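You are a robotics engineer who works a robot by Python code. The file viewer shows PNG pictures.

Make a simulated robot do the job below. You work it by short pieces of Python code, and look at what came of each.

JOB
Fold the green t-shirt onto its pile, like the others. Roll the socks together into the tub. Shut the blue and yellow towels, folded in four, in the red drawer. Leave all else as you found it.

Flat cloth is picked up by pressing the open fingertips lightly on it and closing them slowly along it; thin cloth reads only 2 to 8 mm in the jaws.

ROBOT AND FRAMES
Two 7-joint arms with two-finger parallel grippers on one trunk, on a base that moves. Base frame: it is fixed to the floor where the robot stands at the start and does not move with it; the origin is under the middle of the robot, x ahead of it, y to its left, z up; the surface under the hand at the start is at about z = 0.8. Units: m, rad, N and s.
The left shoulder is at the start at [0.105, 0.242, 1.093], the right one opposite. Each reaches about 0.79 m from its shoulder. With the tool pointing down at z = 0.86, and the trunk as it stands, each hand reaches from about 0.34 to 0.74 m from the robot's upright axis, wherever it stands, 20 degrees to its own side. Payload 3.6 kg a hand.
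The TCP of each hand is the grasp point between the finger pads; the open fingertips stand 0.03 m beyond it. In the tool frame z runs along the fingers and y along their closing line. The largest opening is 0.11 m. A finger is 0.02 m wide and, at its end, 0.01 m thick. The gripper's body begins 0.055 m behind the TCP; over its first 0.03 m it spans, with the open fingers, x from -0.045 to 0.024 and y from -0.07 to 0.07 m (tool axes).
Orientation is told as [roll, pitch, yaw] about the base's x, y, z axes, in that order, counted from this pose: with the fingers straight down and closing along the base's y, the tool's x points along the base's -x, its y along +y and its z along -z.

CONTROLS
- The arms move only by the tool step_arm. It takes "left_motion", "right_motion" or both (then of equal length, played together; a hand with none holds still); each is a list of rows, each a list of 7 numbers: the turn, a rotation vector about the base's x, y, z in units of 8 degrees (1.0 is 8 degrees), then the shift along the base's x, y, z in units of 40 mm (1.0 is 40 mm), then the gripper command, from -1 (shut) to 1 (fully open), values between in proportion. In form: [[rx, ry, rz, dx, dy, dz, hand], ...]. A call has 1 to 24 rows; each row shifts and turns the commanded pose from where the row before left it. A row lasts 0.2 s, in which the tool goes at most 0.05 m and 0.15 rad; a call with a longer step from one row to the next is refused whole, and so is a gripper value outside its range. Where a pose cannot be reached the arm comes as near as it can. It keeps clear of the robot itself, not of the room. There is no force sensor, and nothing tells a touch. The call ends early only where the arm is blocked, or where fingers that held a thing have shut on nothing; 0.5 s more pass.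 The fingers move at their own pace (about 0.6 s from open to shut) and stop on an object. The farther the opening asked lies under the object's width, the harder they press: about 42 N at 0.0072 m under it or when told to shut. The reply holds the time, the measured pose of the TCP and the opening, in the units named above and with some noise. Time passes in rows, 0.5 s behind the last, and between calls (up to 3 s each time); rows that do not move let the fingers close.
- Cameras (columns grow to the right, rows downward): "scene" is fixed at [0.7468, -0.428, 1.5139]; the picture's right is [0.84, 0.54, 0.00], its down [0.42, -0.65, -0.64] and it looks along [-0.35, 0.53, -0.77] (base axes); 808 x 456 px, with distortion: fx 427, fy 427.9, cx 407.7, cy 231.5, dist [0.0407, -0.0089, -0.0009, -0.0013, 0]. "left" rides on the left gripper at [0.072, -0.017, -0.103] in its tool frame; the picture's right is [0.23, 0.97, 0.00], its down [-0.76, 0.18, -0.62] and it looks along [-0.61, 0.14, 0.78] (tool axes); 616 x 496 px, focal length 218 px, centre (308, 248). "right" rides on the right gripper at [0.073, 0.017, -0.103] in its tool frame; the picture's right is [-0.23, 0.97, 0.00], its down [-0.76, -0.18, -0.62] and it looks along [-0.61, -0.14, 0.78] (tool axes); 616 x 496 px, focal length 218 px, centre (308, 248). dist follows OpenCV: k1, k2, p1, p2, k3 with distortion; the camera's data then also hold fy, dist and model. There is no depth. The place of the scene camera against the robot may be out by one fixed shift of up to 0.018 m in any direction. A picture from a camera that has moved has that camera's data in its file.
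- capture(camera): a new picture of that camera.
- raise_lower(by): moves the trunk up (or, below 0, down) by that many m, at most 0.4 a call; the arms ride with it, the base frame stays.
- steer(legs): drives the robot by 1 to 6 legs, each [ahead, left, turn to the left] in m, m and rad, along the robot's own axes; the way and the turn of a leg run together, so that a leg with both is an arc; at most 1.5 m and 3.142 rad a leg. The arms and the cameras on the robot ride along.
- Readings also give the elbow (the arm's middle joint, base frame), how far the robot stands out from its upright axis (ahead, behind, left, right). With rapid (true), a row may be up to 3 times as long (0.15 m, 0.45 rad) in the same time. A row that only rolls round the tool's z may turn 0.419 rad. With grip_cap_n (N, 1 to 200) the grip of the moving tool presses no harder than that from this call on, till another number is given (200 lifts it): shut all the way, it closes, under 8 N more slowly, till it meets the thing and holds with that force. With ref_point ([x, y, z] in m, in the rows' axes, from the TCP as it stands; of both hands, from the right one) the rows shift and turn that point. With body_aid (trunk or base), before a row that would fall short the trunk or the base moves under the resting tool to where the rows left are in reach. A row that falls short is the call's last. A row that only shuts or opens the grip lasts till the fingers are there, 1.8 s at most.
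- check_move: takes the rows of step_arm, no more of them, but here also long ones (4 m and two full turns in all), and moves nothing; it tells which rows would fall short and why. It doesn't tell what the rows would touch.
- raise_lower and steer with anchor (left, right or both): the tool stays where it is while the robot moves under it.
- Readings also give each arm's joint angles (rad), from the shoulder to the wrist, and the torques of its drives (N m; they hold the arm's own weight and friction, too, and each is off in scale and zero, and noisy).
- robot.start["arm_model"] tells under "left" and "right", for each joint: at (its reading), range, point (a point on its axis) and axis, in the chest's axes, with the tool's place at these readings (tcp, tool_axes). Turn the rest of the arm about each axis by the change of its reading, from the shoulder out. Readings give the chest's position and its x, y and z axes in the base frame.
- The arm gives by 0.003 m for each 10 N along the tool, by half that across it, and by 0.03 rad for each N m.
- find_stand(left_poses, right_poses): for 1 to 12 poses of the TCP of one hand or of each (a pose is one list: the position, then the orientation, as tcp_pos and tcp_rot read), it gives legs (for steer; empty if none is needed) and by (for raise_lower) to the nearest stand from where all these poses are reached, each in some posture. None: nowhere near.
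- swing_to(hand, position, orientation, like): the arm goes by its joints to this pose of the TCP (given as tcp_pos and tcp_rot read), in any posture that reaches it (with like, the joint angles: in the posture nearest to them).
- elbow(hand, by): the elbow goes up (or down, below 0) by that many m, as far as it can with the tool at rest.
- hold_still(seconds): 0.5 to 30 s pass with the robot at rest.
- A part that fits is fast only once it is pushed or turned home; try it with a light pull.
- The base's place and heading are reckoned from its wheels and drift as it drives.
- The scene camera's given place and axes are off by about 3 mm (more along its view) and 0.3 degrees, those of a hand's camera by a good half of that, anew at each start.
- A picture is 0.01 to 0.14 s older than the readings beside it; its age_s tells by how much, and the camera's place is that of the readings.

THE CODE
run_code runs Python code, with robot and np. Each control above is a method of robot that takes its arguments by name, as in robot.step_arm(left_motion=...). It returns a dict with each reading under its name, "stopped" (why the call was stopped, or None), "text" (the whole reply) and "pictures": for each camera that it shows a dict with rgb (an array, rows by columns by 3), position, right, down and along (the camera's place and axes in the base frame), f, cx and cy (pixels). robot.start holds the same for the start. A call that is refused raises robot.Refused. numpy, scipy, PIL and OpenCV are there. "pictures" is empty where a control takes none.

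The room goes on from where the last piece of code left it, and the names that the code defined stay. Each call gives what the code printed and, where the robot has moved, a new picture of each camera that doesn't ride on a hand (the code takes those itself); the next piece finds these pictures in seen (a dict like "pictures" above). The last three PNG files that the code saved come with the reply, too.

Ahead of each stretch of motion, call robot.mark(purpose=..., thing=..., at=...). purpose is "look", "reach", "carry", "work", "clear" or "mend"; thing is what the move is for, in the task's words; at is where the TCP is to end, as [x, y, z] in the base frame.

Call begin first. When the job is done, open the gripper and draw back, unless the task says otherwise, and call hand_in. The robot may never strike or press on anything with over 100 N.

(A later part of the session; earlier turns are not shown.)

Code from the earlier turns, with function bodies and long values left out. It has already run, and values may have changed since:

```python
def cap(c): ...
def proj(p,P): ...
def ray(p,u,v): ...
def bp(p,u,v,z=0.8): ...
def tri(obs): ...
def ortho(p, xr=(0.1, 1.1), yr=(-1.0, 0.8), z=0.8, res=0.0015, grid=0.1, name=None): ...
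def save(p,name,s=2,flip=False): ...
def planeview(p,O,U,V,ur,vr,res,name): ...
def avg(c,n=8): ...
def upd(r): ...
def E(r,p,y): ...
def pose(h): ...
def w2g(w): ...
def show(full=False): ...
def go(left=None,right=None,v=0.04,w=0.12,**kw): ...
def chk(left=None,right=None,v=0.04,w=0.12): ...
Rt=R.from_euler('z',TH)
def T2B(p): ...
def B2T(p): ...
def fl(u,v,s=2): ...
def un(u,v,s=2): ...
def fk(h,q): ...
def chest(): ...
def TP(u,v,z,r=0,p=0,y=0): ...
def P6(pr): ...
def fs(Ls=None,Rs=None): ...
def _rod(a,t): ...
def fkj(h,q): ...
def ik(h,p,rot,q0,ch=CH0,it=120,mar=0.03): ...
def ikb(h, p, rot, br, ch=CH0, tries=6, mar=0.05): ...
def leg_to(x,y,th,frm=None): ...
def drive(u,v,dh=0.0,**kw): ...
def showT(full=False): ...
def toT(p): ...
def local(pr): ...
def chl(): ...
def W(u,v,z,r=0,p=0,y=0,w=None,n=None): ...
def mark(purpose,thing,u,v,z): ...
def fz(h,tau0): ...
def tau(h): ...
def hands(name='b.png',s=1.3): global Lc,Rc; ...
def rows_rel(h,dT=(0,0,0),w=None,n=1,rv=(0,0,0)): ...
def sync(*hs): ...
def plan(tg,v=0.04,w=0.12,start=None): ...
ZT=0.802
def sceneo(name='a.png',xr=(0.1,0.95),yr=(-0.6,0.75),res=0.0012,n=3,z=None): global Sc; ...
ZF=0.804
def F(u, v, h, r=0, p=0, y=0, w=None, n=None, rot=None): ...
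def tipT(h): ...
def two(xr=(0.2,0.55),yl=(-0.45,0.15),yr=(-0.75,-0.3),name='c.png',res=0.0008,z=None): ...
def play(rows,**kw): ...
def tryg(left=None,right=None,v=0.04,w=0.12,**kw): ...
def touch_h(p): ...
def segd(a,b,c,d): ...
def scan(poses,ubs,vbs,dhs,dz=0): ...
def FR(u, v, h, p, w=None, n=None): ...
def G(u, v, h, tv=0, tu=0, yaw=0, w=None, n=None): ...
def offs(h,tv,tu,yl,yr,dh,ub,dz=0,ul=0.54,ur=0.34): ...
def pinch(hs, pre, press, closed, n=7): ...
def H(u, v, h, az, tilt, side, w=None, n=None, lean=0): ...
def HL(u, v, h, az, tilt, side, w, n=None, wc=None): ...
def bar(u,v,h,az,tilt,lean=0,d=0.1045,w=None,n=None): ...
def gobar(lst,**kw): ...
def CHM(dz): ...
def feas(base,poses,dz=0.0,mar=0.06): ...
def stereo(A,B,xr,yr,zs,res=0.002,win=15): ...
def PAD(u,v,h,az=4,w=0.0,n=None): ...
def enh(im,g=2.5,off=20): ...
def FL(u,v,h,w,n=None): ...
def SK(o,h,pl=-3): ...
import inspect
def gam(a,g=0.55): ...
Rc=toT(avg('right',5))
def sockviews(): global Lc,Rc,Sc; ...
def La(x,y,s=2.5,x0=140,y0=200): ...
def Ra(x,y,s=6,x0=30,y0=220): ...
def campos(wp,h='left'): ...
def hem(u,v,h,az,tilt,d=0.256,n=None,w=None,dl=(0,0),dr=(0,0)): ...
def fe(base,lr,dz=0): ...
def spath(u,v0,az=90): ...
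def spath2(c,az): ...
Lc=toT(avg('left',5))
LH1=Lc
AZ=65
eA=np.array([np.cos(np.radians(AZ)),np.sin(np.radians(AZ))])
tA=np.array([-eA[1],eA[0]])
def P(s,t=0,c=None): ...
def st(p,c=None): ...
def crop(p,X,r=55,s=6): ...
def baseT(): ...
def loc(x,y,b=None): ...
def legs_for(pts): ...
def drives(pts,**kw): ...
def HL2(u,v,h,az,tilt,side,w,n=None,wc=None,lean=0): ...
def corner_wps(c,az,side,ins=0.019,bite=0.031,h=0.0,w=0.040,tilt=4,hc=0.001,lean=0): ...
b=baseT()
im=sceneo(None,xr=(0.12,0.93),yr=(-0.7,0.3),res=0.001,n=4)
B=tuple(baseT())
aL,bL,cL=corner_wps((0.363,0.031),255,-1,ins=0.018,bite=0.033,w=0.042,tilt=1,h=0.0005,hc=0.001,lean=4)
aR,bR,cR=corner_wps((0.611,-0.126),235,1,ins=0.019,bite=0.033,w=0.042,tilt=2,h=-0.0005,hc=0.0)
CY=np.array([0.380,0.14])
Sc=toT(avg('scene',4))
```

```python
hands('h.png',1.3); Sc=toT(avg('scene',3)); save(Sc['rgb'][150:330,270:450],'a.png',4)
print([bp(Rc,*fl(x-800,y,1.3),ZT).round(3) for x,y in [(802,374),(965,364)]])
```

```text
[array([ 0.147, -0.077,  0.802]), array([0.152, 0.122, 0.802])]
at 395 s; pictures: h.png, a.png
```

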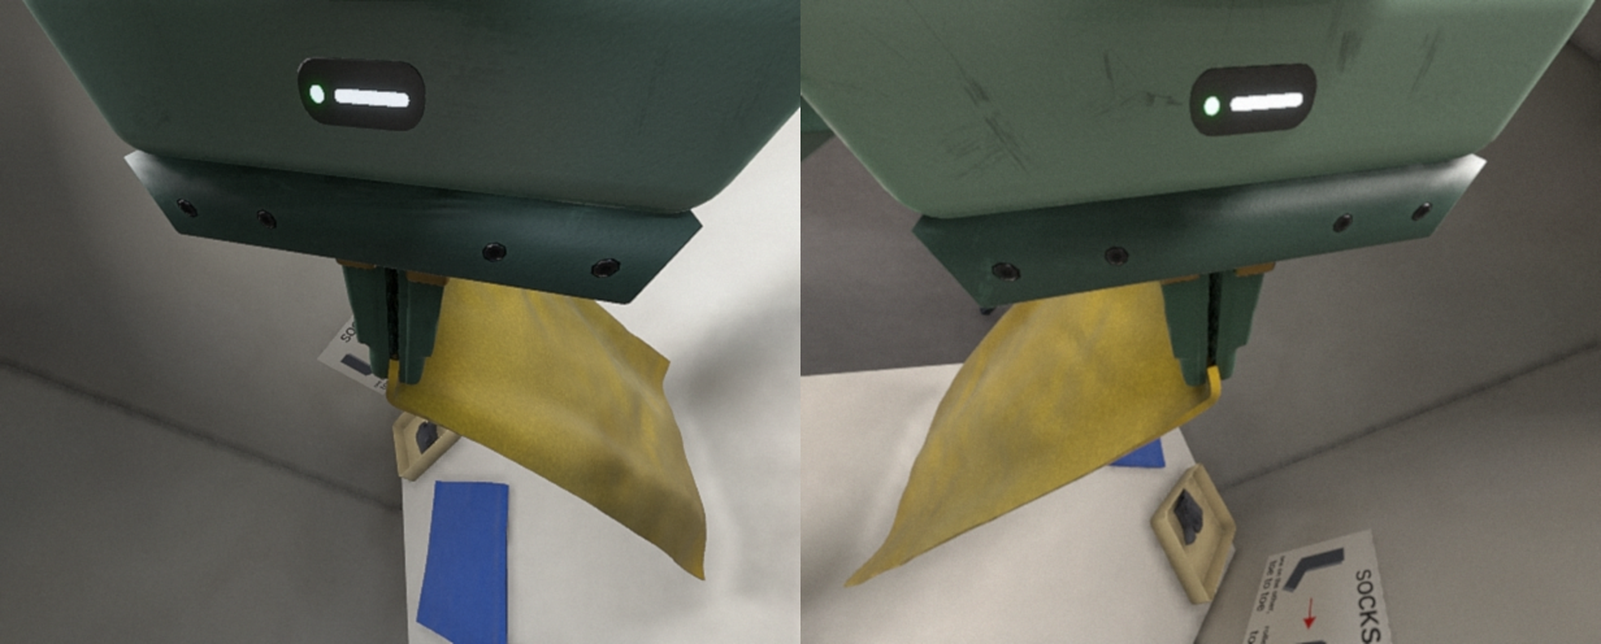

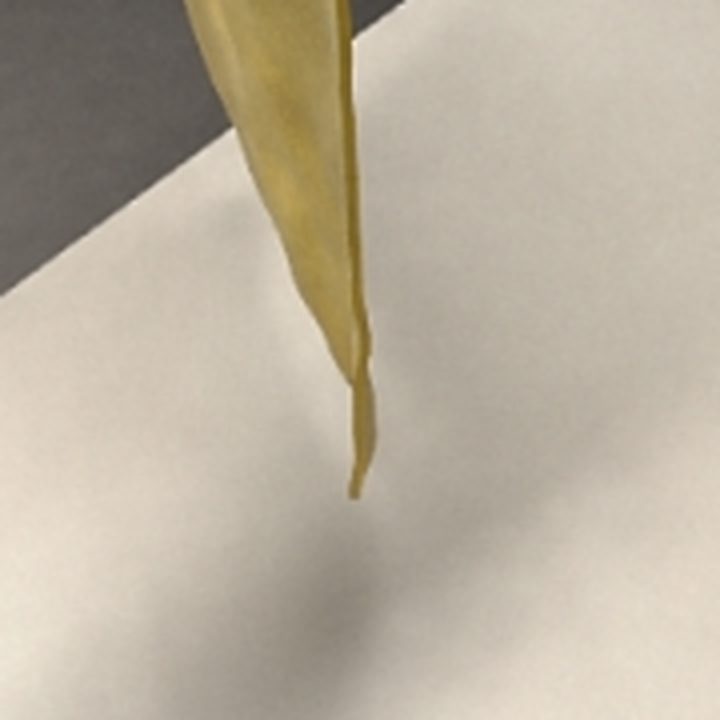

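```python
S1=dict(Sc); S1['position']=Sc['position']+np.array([-0.018,-0.014,0])
X1=tri([(Lc,*fl(670,361,1.3)),(Rc,*fl(45,586,1.3))]); X2=tri([(S1,270+353/4,150+499/4),(Rc,*fl(45,586,1.3))]); print(X1,X2)
Lh=ZF+0.565-(X1[0][2]+X2[0][2])/2; print('hang',Lh)
print('LB',bp(Lc,*fl(705,580,1.3),X2[0][2]))
```

```text
(array([ 0.4365, -0.082 ,  0.8729]), [0.002923608088995898, 0.0029236080889959467]) (array([ 0.4377, -0.0823,  0.8843]), [0.0003503706703307959, 0.00035037067033091385])
hang 0.490353964192245
LB [0.1897 0.081  0.8843]
at 395 s; pictures: none, as the robot has not moved
```

```python
PY=lambda s,t=0: P(s,t,CY)
mark('work','yellow towel',*(PY(0.04)+tA*0.128),0.845)
ok=gobar([hem(*PY(-0.03),0.515,AZ,52),hem(*PY(-0.005),0.485,AZ,52),hem(*PY(0.035),0.462,AZ,52),hem(*PY(0.115),0.385,AZ,50),hem(*PY(0.255),0.245,AZ,54)],v=0.025); print(ok)
hands('h.png',1.3); showT()
im=sceneo(None,xr=(0.1,0.7),yr=(-0.2,0.5),res=0.0009,n=4); save(gam(im,0.8),'a.png',1)
```

```text
True
left T [0.3082 0.2897 1.066 ] [ 54.    0.  -25.2] w 0.0025 elb [-0.04  0.2   1.11]
right T [0.54   0.1809 1.0663] [-54.    0.1 155.2] w 0.0028 elb [ 0.42 -0.23  1.08]
t 400.5 baseT [-0.0903 -0.304 ] 47.04 chestT [-0.0321 -0.2418  1.0961] stopped None
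at 401 s; pictures: scene, h.png, a.png
```

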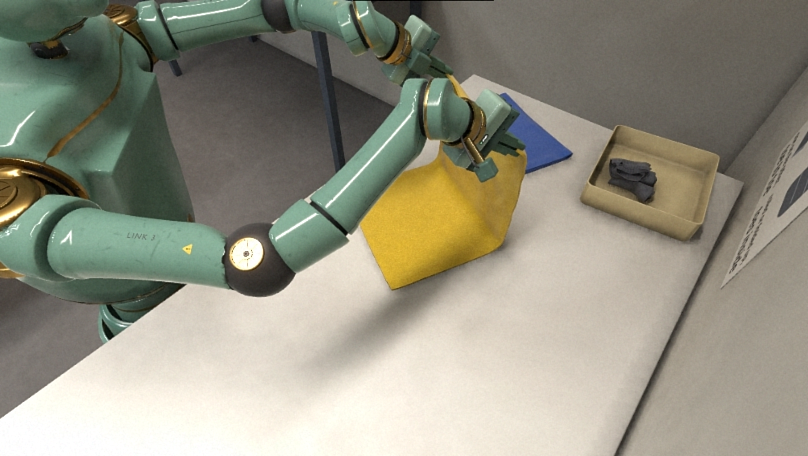

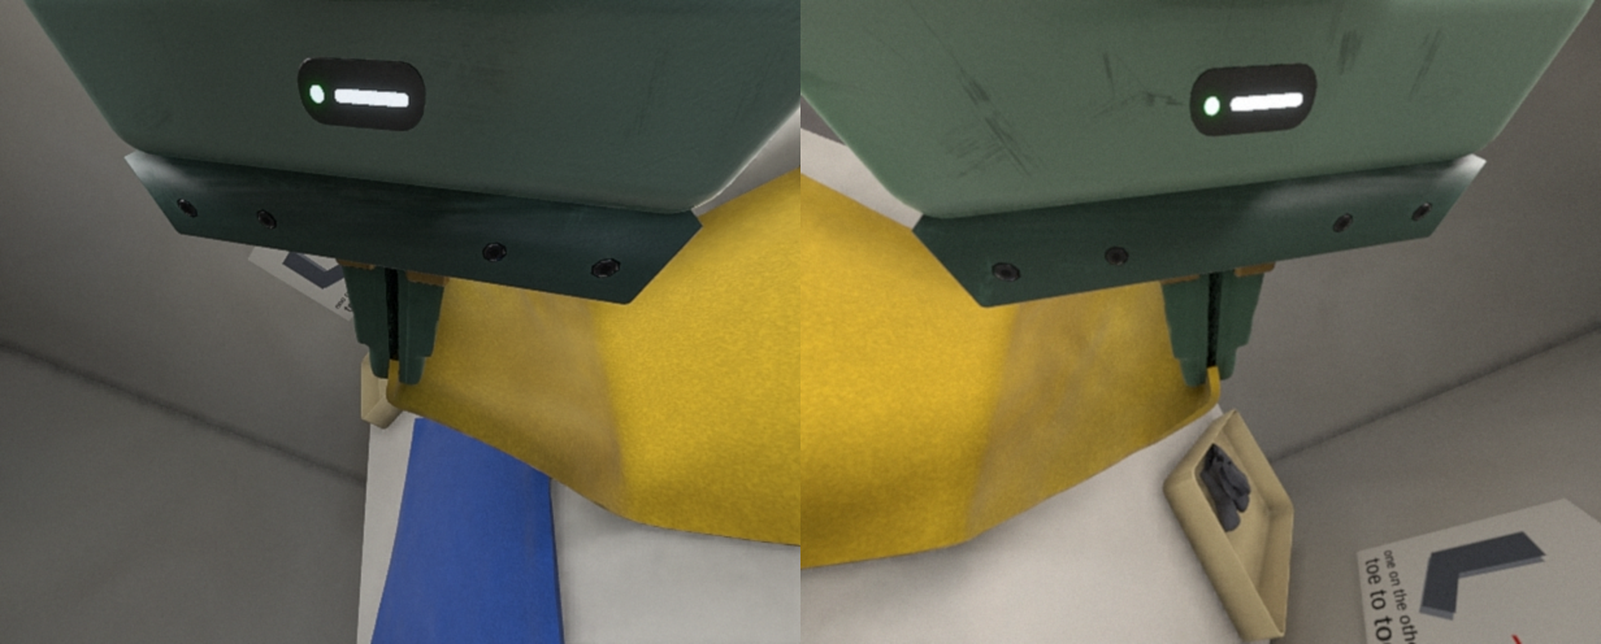

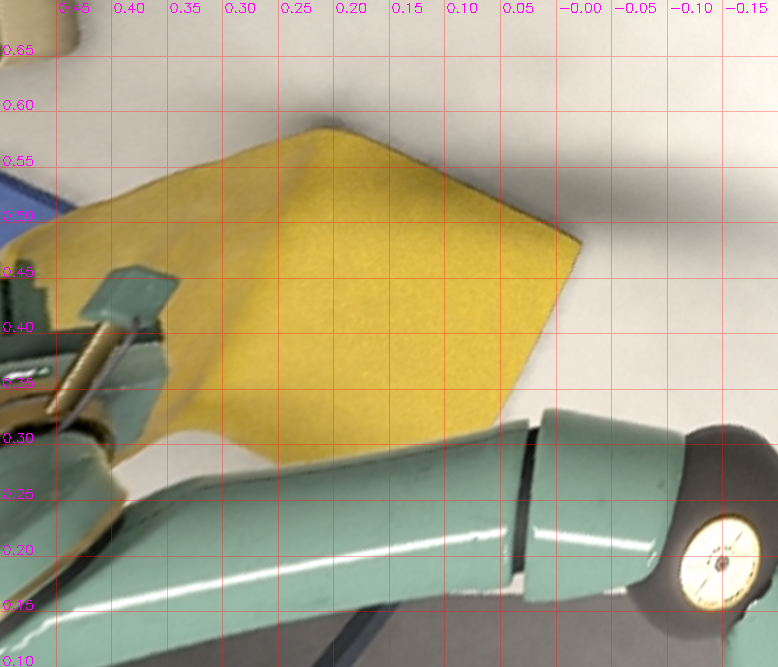

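```python
print(gobar([hem(*PY(0.185,0.003),0.21,AZ,52),hem(*PY(0.11,0.006),0.135,AZ,50),hem(*PY(0.068,0.008),0.075,AZ,48)],v=0.025))
hands('h.png',1.3); showT()
two((0.12,0.62),(-0.1,0.37),(-0.1,0.37),'c.png',res=0.0007,z=ZT+0.003)
```

```text
True
left T [0.2231 0.1251 0.8994] [ 48.2  -0.1 -25.2] w 0.0025 elb [-0.04  0.2   1.05]
right T [0.4547 0.0161 0.9001] [-47.9   0.1 154.8] w 0.0028 elb [ 0.46 -0.39  1.  ]
t 404.2 baseT [-0.0903 -0.304 ] 47.04 chestT [-0.0326 -0.2423  1.0973] stopped None
at 404 s; pictures: scene, h.png, c.png
```

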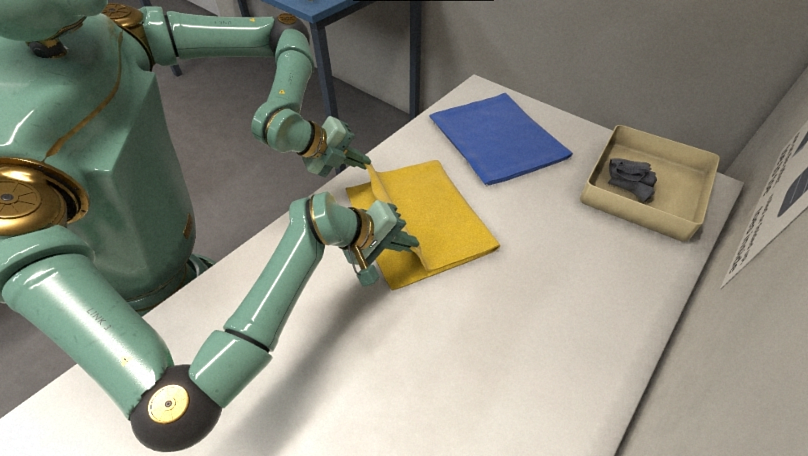

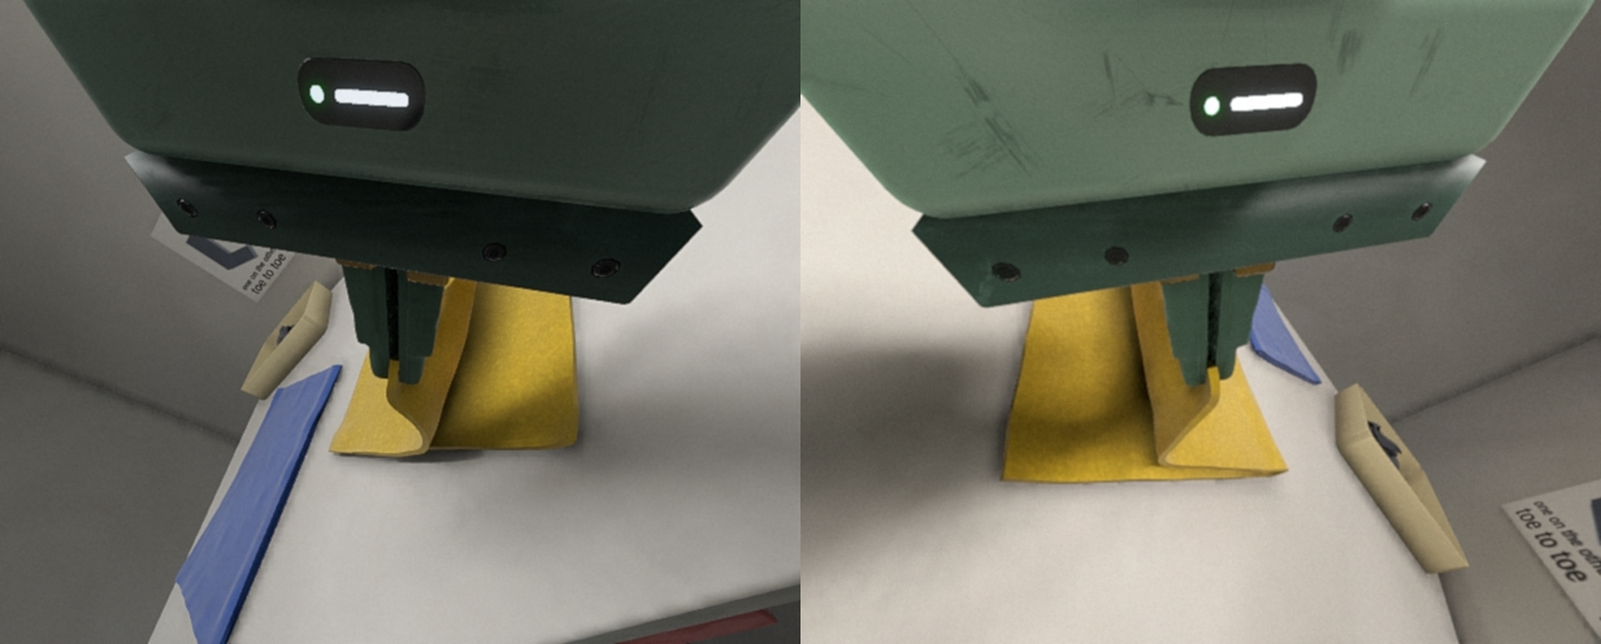

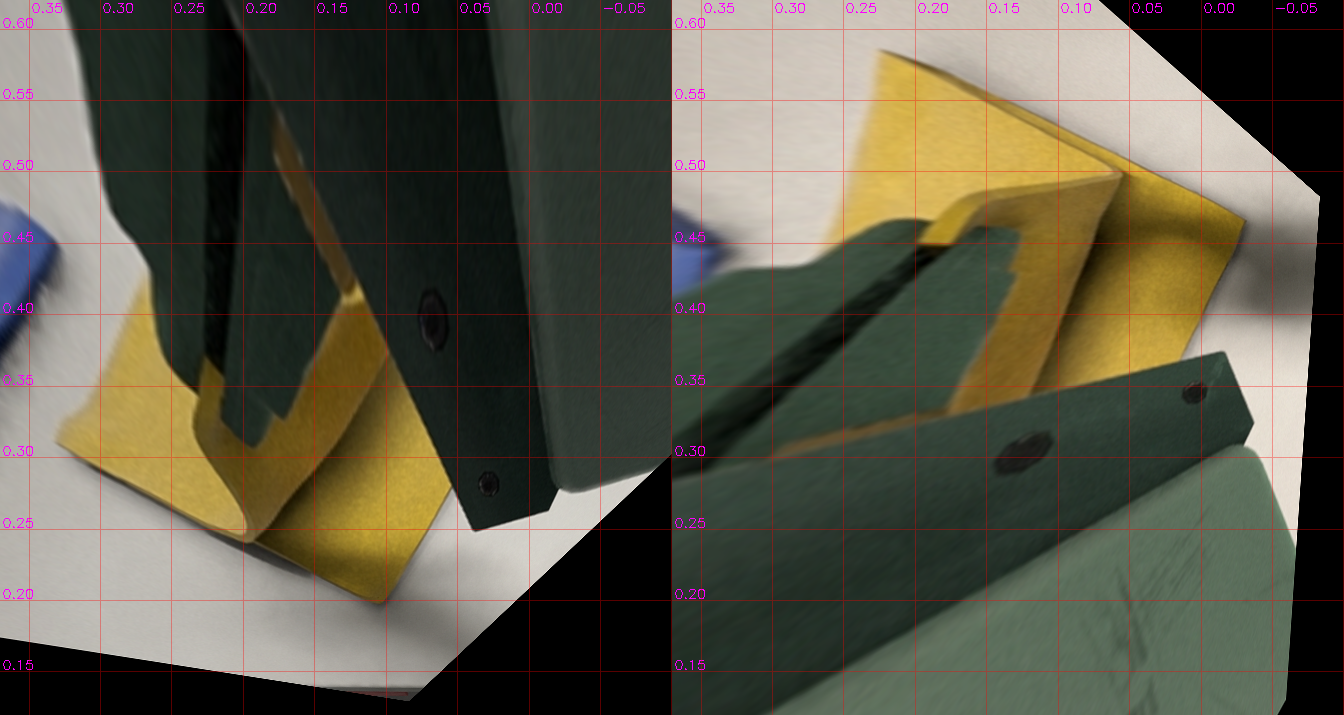

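```python
dl=tuple(eA*0.003); dr=tuple(-eA*0.003)
print(gobar([hem(*PY(0.040,-0.001),0.04,AZ,48,d=0.258,dl=dl,dr=dr),hem(*PY(0.024,-0.001),0.018,AZ,48,d=0.259,n=3,dl=dl,dr=dr)],v=0.02))
hands('h.png',1.3); showT()
save(np.hstack([gam(Lc['rgb'][::-1,::-1][220:380,190:390],0.9),gam(Rc['rgb'][::-1,::-1][220:380,230:430],0.9)]),'a.png',4)
```

```text
True
left T [0.2123 0.0853 0.8422] [ 48.1  -0.1 -25.1] w 0.0025 elb [-0.02  0.18  1.02]
right T [ 0.4435 -0.0307  0.8433] [-47.9   0.2 154.9] w 0.0028 elb [ 0.45 -0.44  0.98]
t 406.1 baseT [-0.0903 -0.304 ] 47.04 chestT [-0.0326 -0.2424  1.0972] stopped None
at 406 s; pictures: scene, h.png, a.png
```

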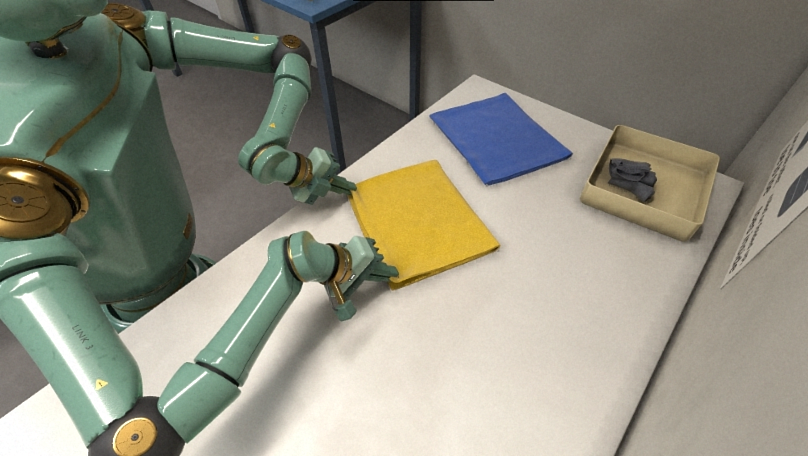

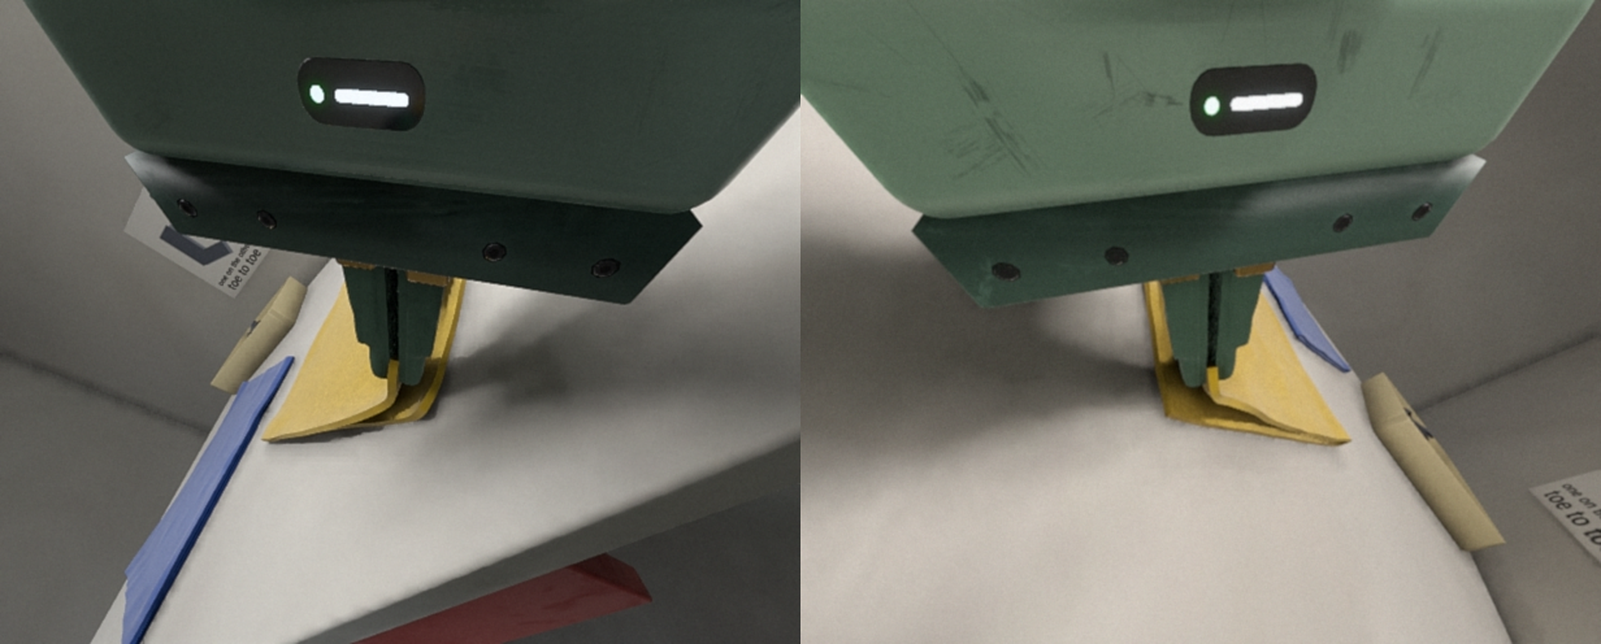

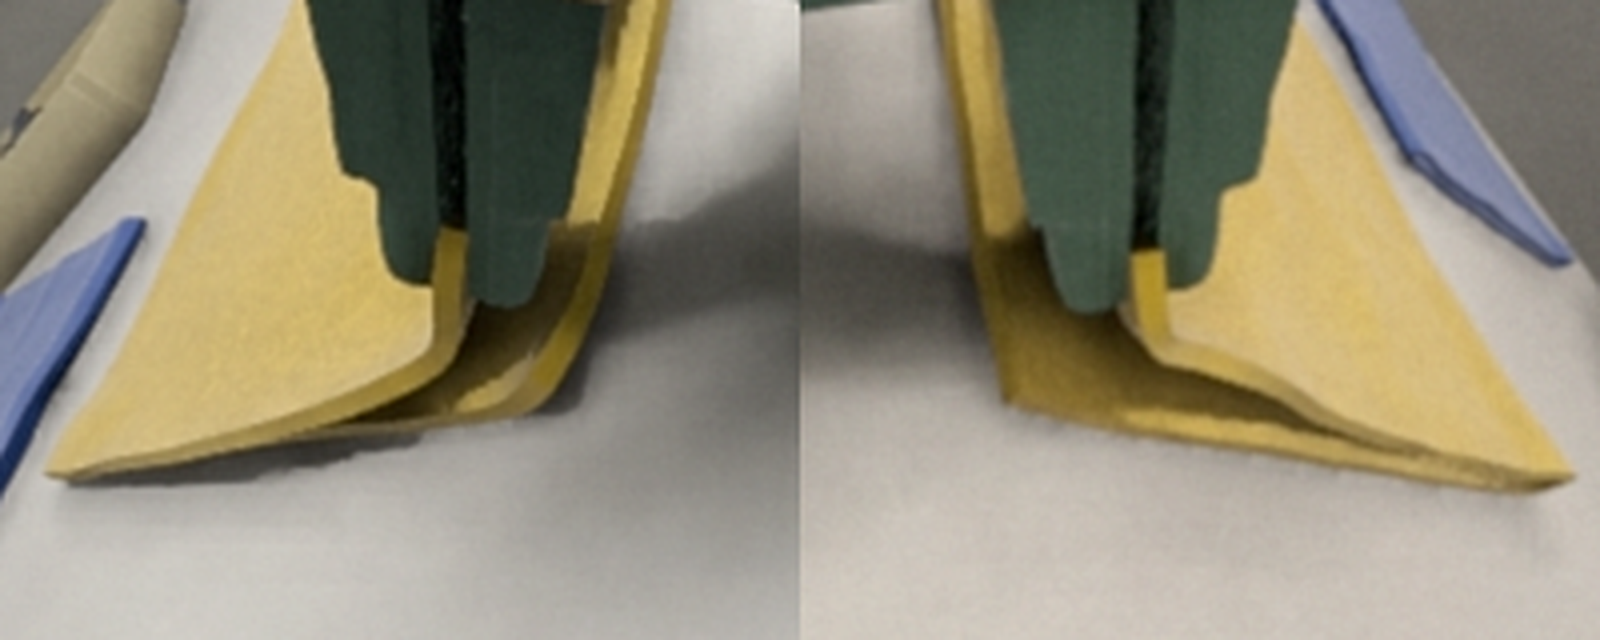

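```python
mark('clear','yellow towel',*(PY(-0.02)+tA*0.13),0.94)
print(gobar([hem(*PY(0.024,-0.001),0.024,AZ,48,d=0.259,n=2,w=0.02,dl=dl,dr=dr),hem(*PY(-0.004,-0.001),0.038,AZ,44,d=0.259,n=3,w=0.024),hem(*PY(-0.01,0.0),0.12,AZ-10,22,d=0.27,w=0.045)],v=0.03))
hands('h.png',1.3); showT()
im=sceneo(None,xr=(0.1,0.7),yr=(-0.15,0.75),res=0.0008,n=4,z=ZT+0.006); save(gam(im,0.9),'a.png',1)
two((0.12,0.62),(-0.1,0.37),(-0.1,0.37),'c.png',res=0.0007,z=ZT+0.006)
```

```text
True
left T [0.2056 0.0852 0.9525] [ 22.   -0.2 -34.8] w 0.0446 elb [-0.05  0.21  1.08]
right T [ 0.4265 -0.0698  0.9531] [-22.2  -0.1 145.1] w 0.045 elb [ 0.47 -0.4   1.06]
t 408.4 baseT [-0.0904 -0.304 ] 47.04 chestT [-0.0324 -0.2426  1.0972] stopped None
at 408 s; pictures: scene, h.png, a.png, c.png
```

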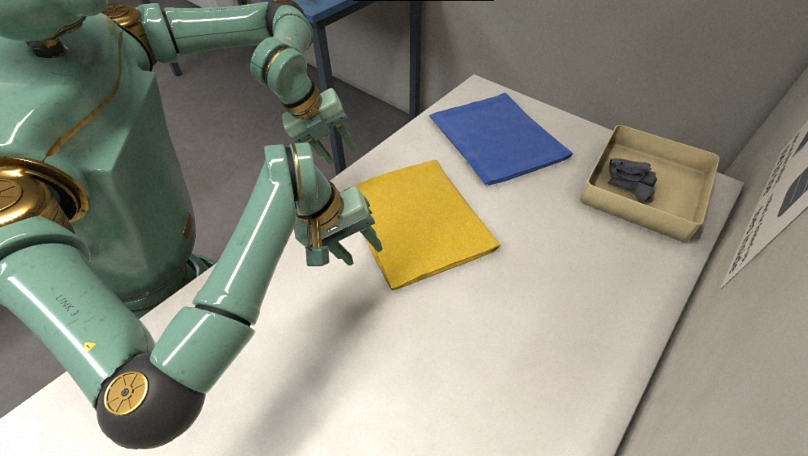

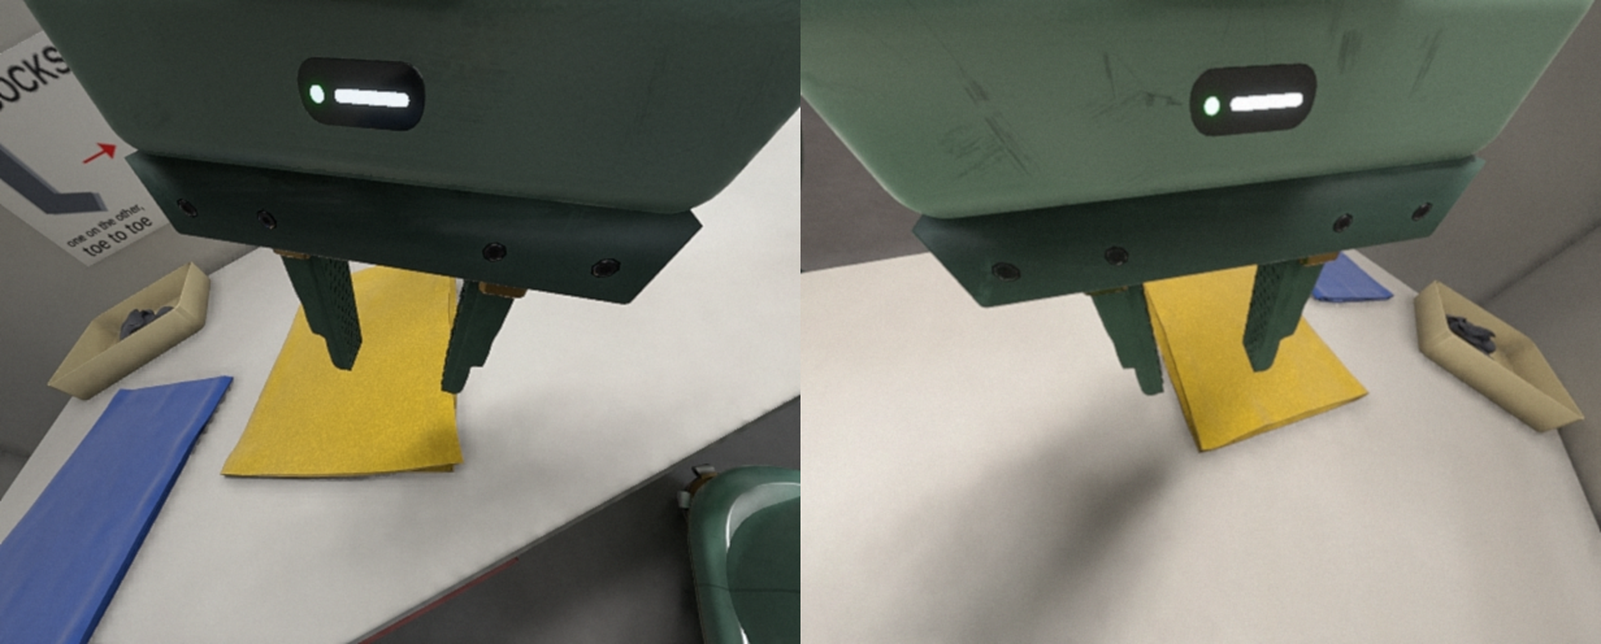

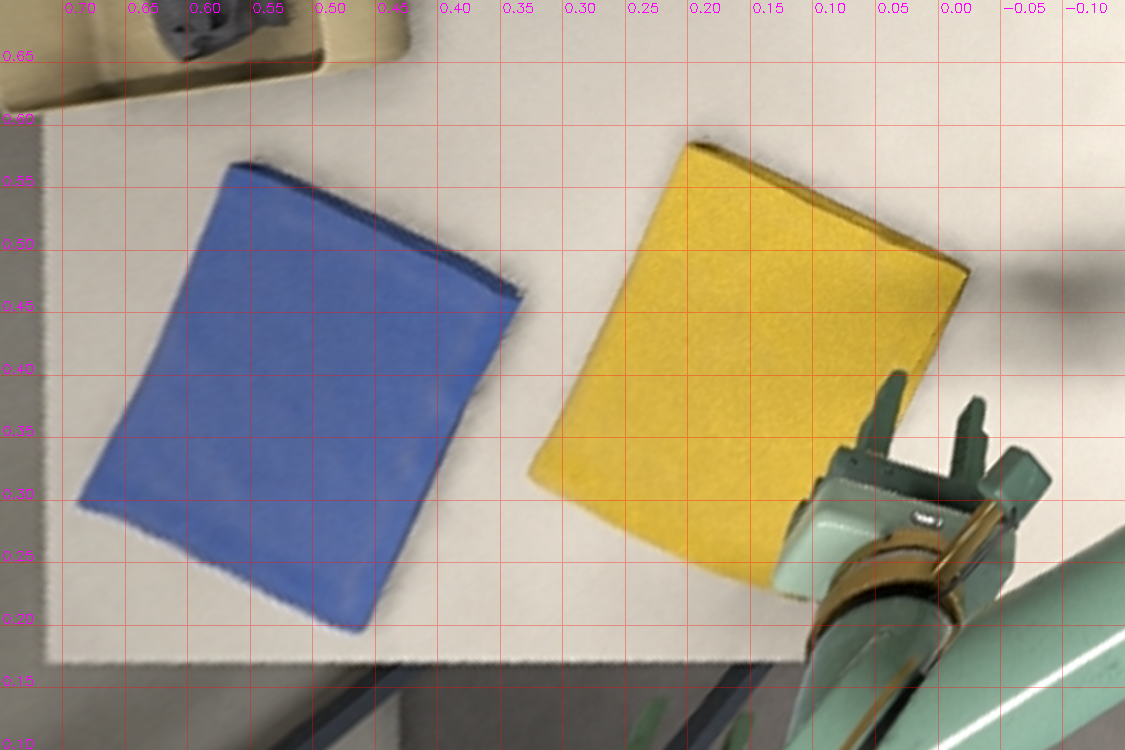

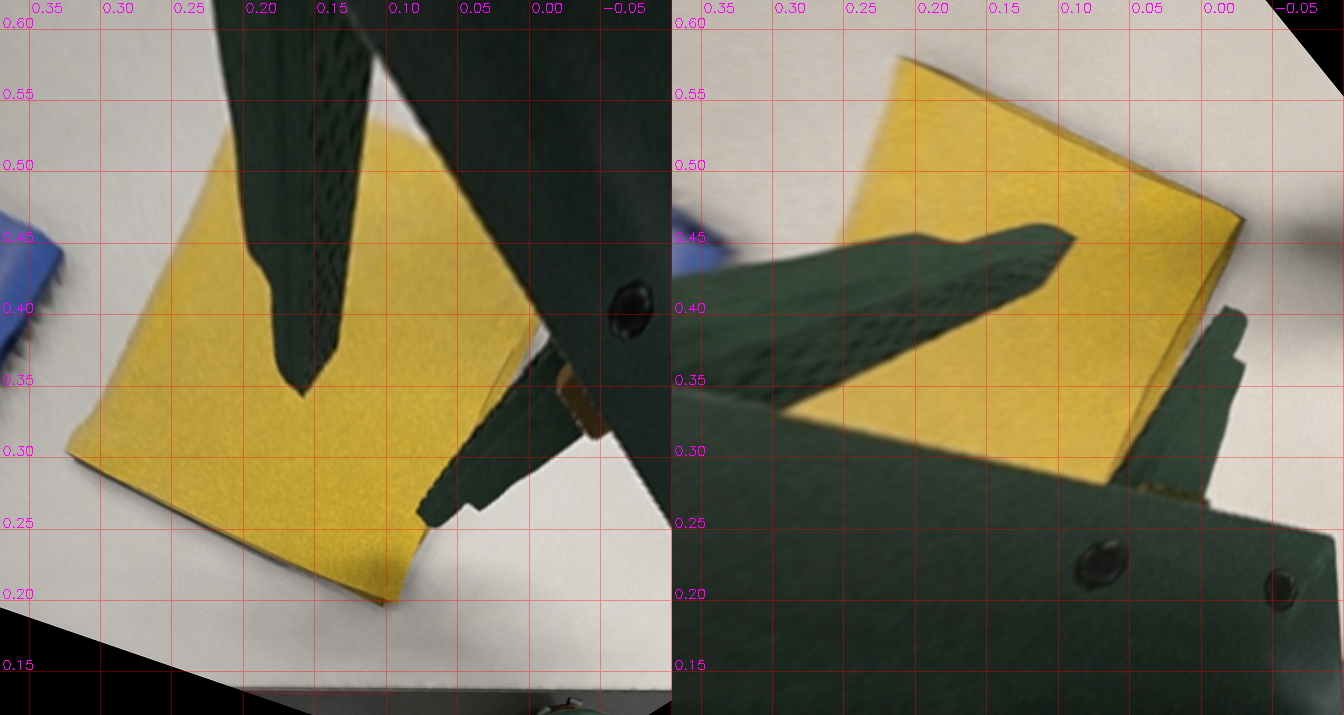

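```python
def f2(c,vend,uend=0.205):
    return [hem(*c,0.004,-25,0,d=0.19),hem(c[0]-0.005,c[1],0.10,-20,10,d=0.19),hem(uend+0.17,vend,0.18,0,18,d=0.19),hem(uend+0.07,vend,0.08,0,30,d=0.19),hem(uend,vend,0.02,0,45,d=0.19),hem(uend-0.03,vend,0.05,0,40,d=0.19)]
row=lambda b,L:''.join('.' if '-' in fe(b,lr) else 'o' for lr in L)
for dh in (-18,-10,0):
  for ub in (-0.22,-0.26,-0.30):
    print(dh,ub,[(vb,row((ub,vb,dh),f2((0.385,0.145),0.19))) for vb in (0.10,0.16,0.22,0.28)])
# side table
print(tri([(Sc,313,22),(LH1,*fl(0,0,1.3))])[0] if 0 else [bp(Sc,313,22,z).round(2) for z in (0.70,0.75,0.8,0.85)], 'leg2 foot',bp(Sc,416,116,0.0).round(2),bp(Sc,251,40,0.0).round(2))
```

```text
-18 -0.22 [(0.1, '.o....'), (0.16, 'ooo...'), (0.22, 'ooo...'), (0.28, 'oooo..')]
-18 -0.26 [(0.1, '......'), (0.16, '.ooo..'), (0.22, 'oooo..'), (0.28, 'ooooo.')]
-18 -0.3 [(0.1, '...o..'), (0.16, '...o..'), (0.22, '.o.o..'), (0.28, '.ooooo')]
-10 -0.22 [(0.1, 'ooo...'), (0.16, 'oooo..'), (0.22, 'oooo..'), (0.28, 'oooo..')]
-10 -0.26 [(0.1, 'oooo..'), (0.16, 'oooo..'), (0.22, 'oooo..'), (0.28, '.oooo.')]
-10 -0.3 [(0.1, '.o.o..'), (0.16, '.ooo..'), (0.22, '.oooo.'), (0.28, '.ooooo')]
0 -0.22 [(0.1, 'oooo..'), (0.16, 'oooo..'), (0.22, 'oooo..'), (0.28, '.ooo..')]
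0 -0.26 [(0.1, 'oooo..'), (0.16, '.oooo.'), (0.22, '.oooo.'), (0.28, '.ooo..')]
0 -0.3 [(0.1, '.oooo.'), (0.16, '.ooooo'), (0.22, '..oooo'), (0.28, '..ooo.')]
[array([-0.64,  0.77,  0.7 ]), array([-0.56,  0.71,  0.75]), array([-0.47,  0.64,  0.8 ]), array([-0.38,  0.57,  0.85])] leg2 foot [-0.54  1.33  0.  ] [-2.    1.26  0.  ]
at 408 s; pictures: none, as the robot has not moved
```

```python
def HZ(u,v,z,az,tilt,side,w=None,n=None,lean=0): return H(u,v,z-ZF,az,tilt,side,w,n,lean)
for y in (0.05,0.15,0.25):
  for tilt in (10,25,40,55,70):
    print(y,tilt,''.join('o' if feas((0,0,0),{'left':HZ(x,y,0.70,0,tilt,1)})[0] else '.' for x in np.arange(0.28,0.80,0.04)),''.join('o' if feas((0,0,0),{'left':HZ(x,y,0.70,0,tilt,-1)})[0] else '.' for x in np.arange(0.28,0.80,0.04)))
print(np.arange(0.28,0.80,0.04).round(2))
```

```text
0.05 10 ooooooooooo.. ........ooo..
0.05 25 oooooooooooo. ..........oo.
0.05 40 ooooooooooooo ............o
0.05 55 ..ooooooooooo .............
0.05 70 ....ooooooooo .............
0.15 10 .oooooooooo.. ........ooo..
0.15 25 ..ooooooooooo ..........ooo
0.15 40 ..ooooooooooo ...........oo
0.15 55 ..ooooooooooo .............
0.15 70 ....ooooooooo .............
0.25 10 ..ooooooooo.. .......oooo..
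0.25 25 ...oooooooooo ........ooooo
0.25 40 ...oooooooooo .........oooo
0.25 55 ooooooooooooo o...........o
0.25 70 ..ooooooooooo .............
[0.28 0.32 0.36 0.4  0.44 0.48 0.52 0.56 0.6  0.64 0.68 0.72 0.76]
at 408 s; pictures: none, as the robot has not moved
```

```python
src=inspect.getsource(feas).replace('el[2]>0.93','el[2]>ELMIN'); ELMIN=0.84; exec(src)
def f2(c,vend,uend=0.205):
    return [hem(*c,0.004,-25,0,d=0.19),hem(c[0]-0.005,c[1],0.10,-20,10,d=0.19),hem(uend+0.17,vend,0.18,0,18,d=0.19),hem(uend+0.07,vend,0.08,0,28,d=0.19),hem(uend,vend,0.02,0,38,d=0.19),hem(uend-0.025,vend,0.05,0,32,d=0.19)]
for dh in (-18,-10,-4):
  for ub in (-0.22,-0.25,-0.28):
    print(dh,ub,[(vb,row((ub,vb,dh),f2((0.385,0.145),0.19))) for vb in (0.12,0.16,0.20,0.24)])
```

```text
-18 -0.22 [(0.12, 'ooo...'), (0.16, 'ooo...'), (0.2, 'ooo...'), (0.24, 'oooo..')]
-18 -0.25 [(0.12, '.o....'), (0.16, '.ooo..'), (0.2, 'oooo..'), (0.24, 'oooo..')]
-18 -0.28 [(0.12, '...o..'), (0.16, '.o.o..'), (0.2, '.ooo..'), (0.24, '.ooo..')]
-10 -0.22 [(0.12, 'ooo...'), (0.16, 'oooo..'), (0.2, 'oooo..'), (0.24, 'oooo..')]
-10 -0.25 [(0.12, 'oooo..'), (0.16, 'oooo..'), (0.2, 'oooo..'), (0.24, 'ooooo.')]
-10 -0.28 [(0.12, 'oooo..'), (0.16, 'oooo..'), (0.2, 'ooooo.'), (0.24, '.ooooo')]
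-4 -0.22 [(0.12, 'oooo..'), (0.16, 'oooo..'), (0.2, 'oooo..'), (0.24, 'oooo..')]
-4 -0.25 [(0.12, 'oooo..'), (0.16, 'oooo..'), (0.2, 'ooooo.'), (0.24, '.oooo.')]
-4 -0.28 [(0.12, 'ooooo.'), (0.16, '.oooo.'), (0.2, '.ooooo'), (0.24, '.ooooo')]
at 408 s; pictures: none, as the robot has not moved
```

```python
mark('reach','yellow towel',0.42,0.228,0.90)
drives([(-0.258,0.195,-10)]); showT()
print(gobar([hem(0.378,0.148,0.075,-24,8,d=0.185,w=0.06)],v=0.04))
hands('h.png',1.3); showT()
two((0.15,0.65),(-0.1,0.38),(-0.1,0.38),'c.png',res=0.0007,z=ZT+0.008)
im=sceneo(None,xr=(0.1,0.7),yr=(-0.15,0.75),res=0.0008,n=2,z=ZT+0.006)
```

```text
left T [0.2285 0.1669 0.9525] [ 22.1  -0.2 -90.6] w 0.0446 elb [0.19 0.45 1.08]
right T [ 0.2249 -0.1035  0.953 ] [-21.8   0.1  89.3] w 0.045 elb [-0.02 -0.32  1.06]
t 411.6 baseT [-0.2635  0.1902] -8.48 chestT [-0.1765  0.1796  1.0972] stopped None
True
left T [0.4116 0.2347 0.9088] [   7.8   -0.2 -114. ] w 0.0605 elb [0.18 0.44 1.02]
right T [0.3364 0.065  0.908 ] [-7.8  0.2 65.9] w 0.0608 elb [ 0.11 -0.13  1.07]
t 414.4 baseT [-0.2636  0.1898] -8.42 chestT [-0.1765  0.1798  1.0979] stopped None
at 414 s; pictures: scene, h.png, c.png
```

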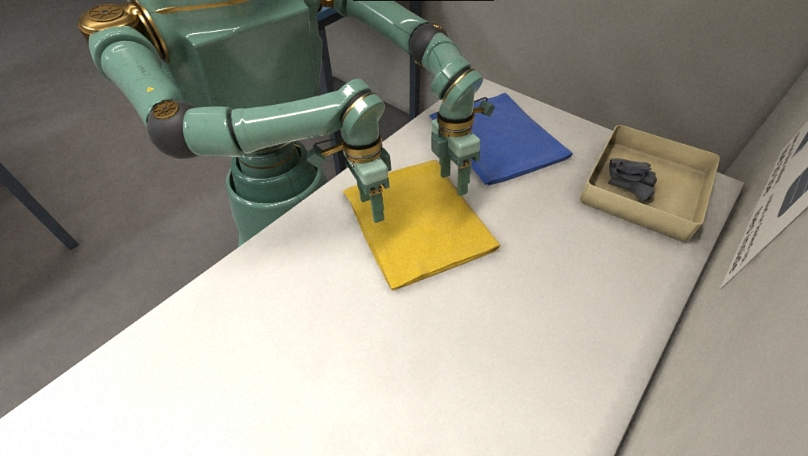

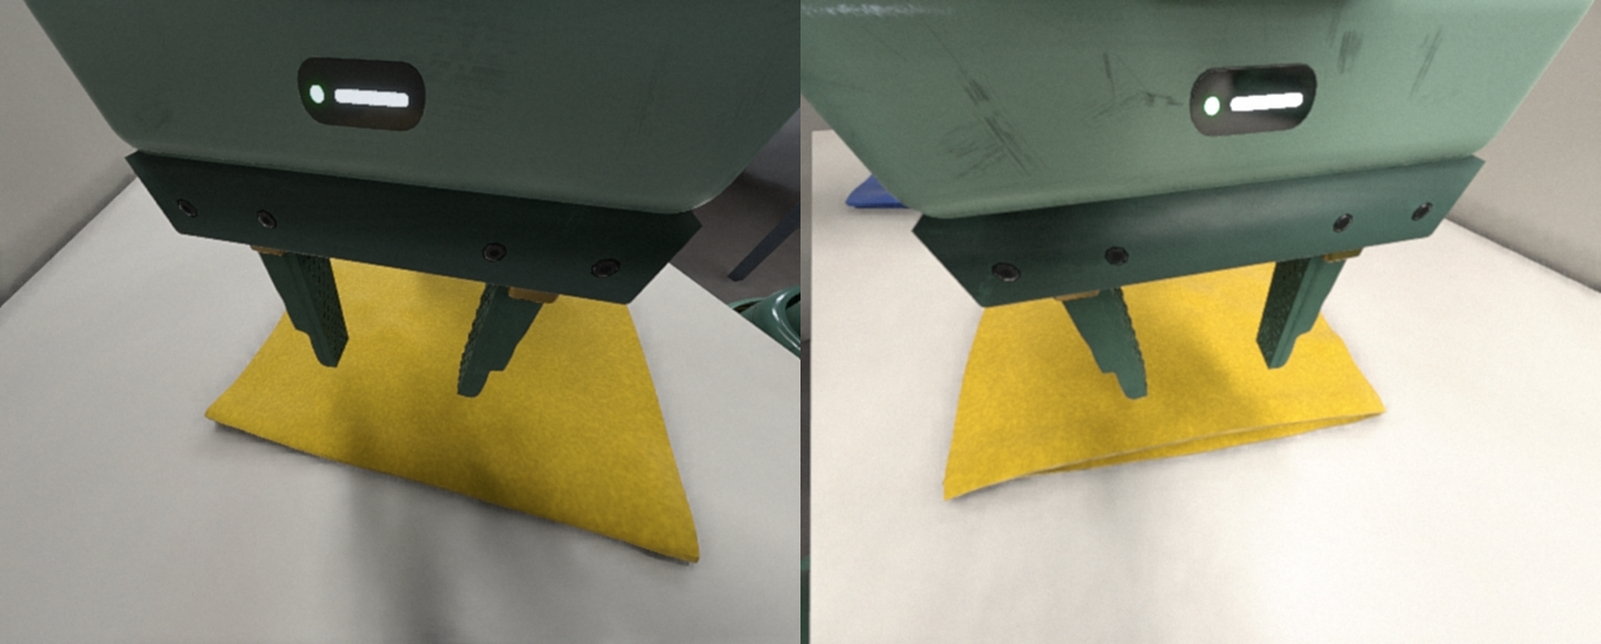

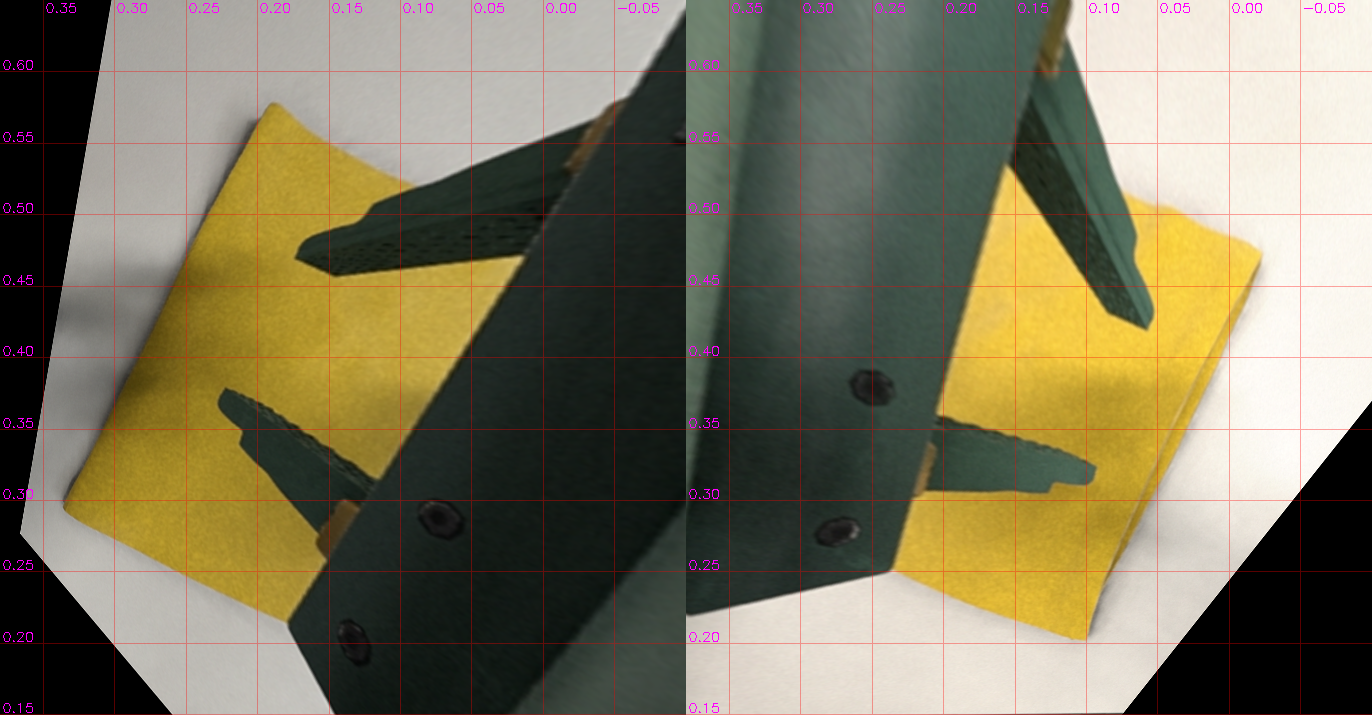

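```python
def mid(cam,p1,p2,L=0.298):
    best=None
    for z in np.arange(0.0,0.035,0.001):
        a,b=bp(cam,*fl(*p1,1.3),ZT+z),bp(cam,*fl(*p2,1.3),ZT+z); e=abs(np.linalg.norm(a-b)-L)
        if best is None or e<best[0]: best=(e,z,a,b)
    _,z,a,b=best; d=b-a; return (a+b)[:2]/2,z,np.degrees(np.arctan2(d[1],d[0]))
mL=mid(Lc,(698,560),(206,416)); mR=mid(Rc,(145,498),(585,410)); print(mL,mR)
d=mL[0]-mR[0]; print(np.linalg.norm(d),np.degrees(np.arctan2(d[1],d[0])))
```

```text
(array([0.4339, 0.2663]), np.float64(0.02), np.float64(-27.024245560905076)) (array([0.3384, 0.0394]), np.float64(0.008), np.float64(-24.56994246818118))
0.24620371968266774 67.16864250292166
at 414 s; pictures: none, as the robot has not moved
```

```python
def midpinch(mL,mR,ins=0.028,w=0.062,h=0.002,n=9):
    d=mL-mR; e=d/np.linalg.norm(d); az=np.degrees(np.arctan2(e[1],e[0]))-90
    gL=mL-e*ins; gR=mR+e*ins
    mk=lambda hh,ww,nn=None:{'left':H(*gL,hh,az,0,1,ww,nn),'right':H(*gR,hh,az,0,-1,ww,nn)}
    mark('reach',THING,*gL,0.836)
    pre={k:[v] for k,v in mk(0.028,w).items()}
    ok=pinch(['left','right'],pre,mk(h,w,3),mk(h,0.0),n=n)
    return ok,az,(gL+gR)/2,np.linalg.norm(gL-gR)
THING='yellow towel'
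ok,azY,cY,dY=midpinch(mL[0],mR[0]); print(ok,azY,cY,dY)
hands('h.png',1.3); showT()
save(np.hstack([gam(Lc['rgb'][::-1,::-1][220:420,180:440],0.9),gam(Rc['rgb'][::-1,::-1][220:420,180:440],0.9)]),'a.png',3)
```

```text
press {'left': (array([0.2, 0.6, 8.8]), array([0.4224, 0.2408, 0.0078])), 'right': (array([ 0.6, -0.5,  9. ]), array([0.3481, 0.0647, 0.0063]))}
closed {'left': (array([ 0.4, -0.2,  8.4]), 0.0093), 'right': (array([ 1.4, -2. , 10.9]), 0.0118)}
True -22.831357497078343 [0.3861 0.1528] 0.19020371968266775
left T [0.4222 0.2403 0.8417] [   0.2    0.3 -112.7] w 0.0093 elb [0.18 0.4  1.01]
right T [0.3486 0.0648 0.8408] [-0.3  0.1 67. ] w 0.0118 elb [ 0.11 -0.1   1.04]
t 419.2 baseT [-0.2636  0.1898] -8.42 chestT [-0.1783  0.1802  1.0982] stopped None
at 419 s; pictures: scene, h.png, a.png
```

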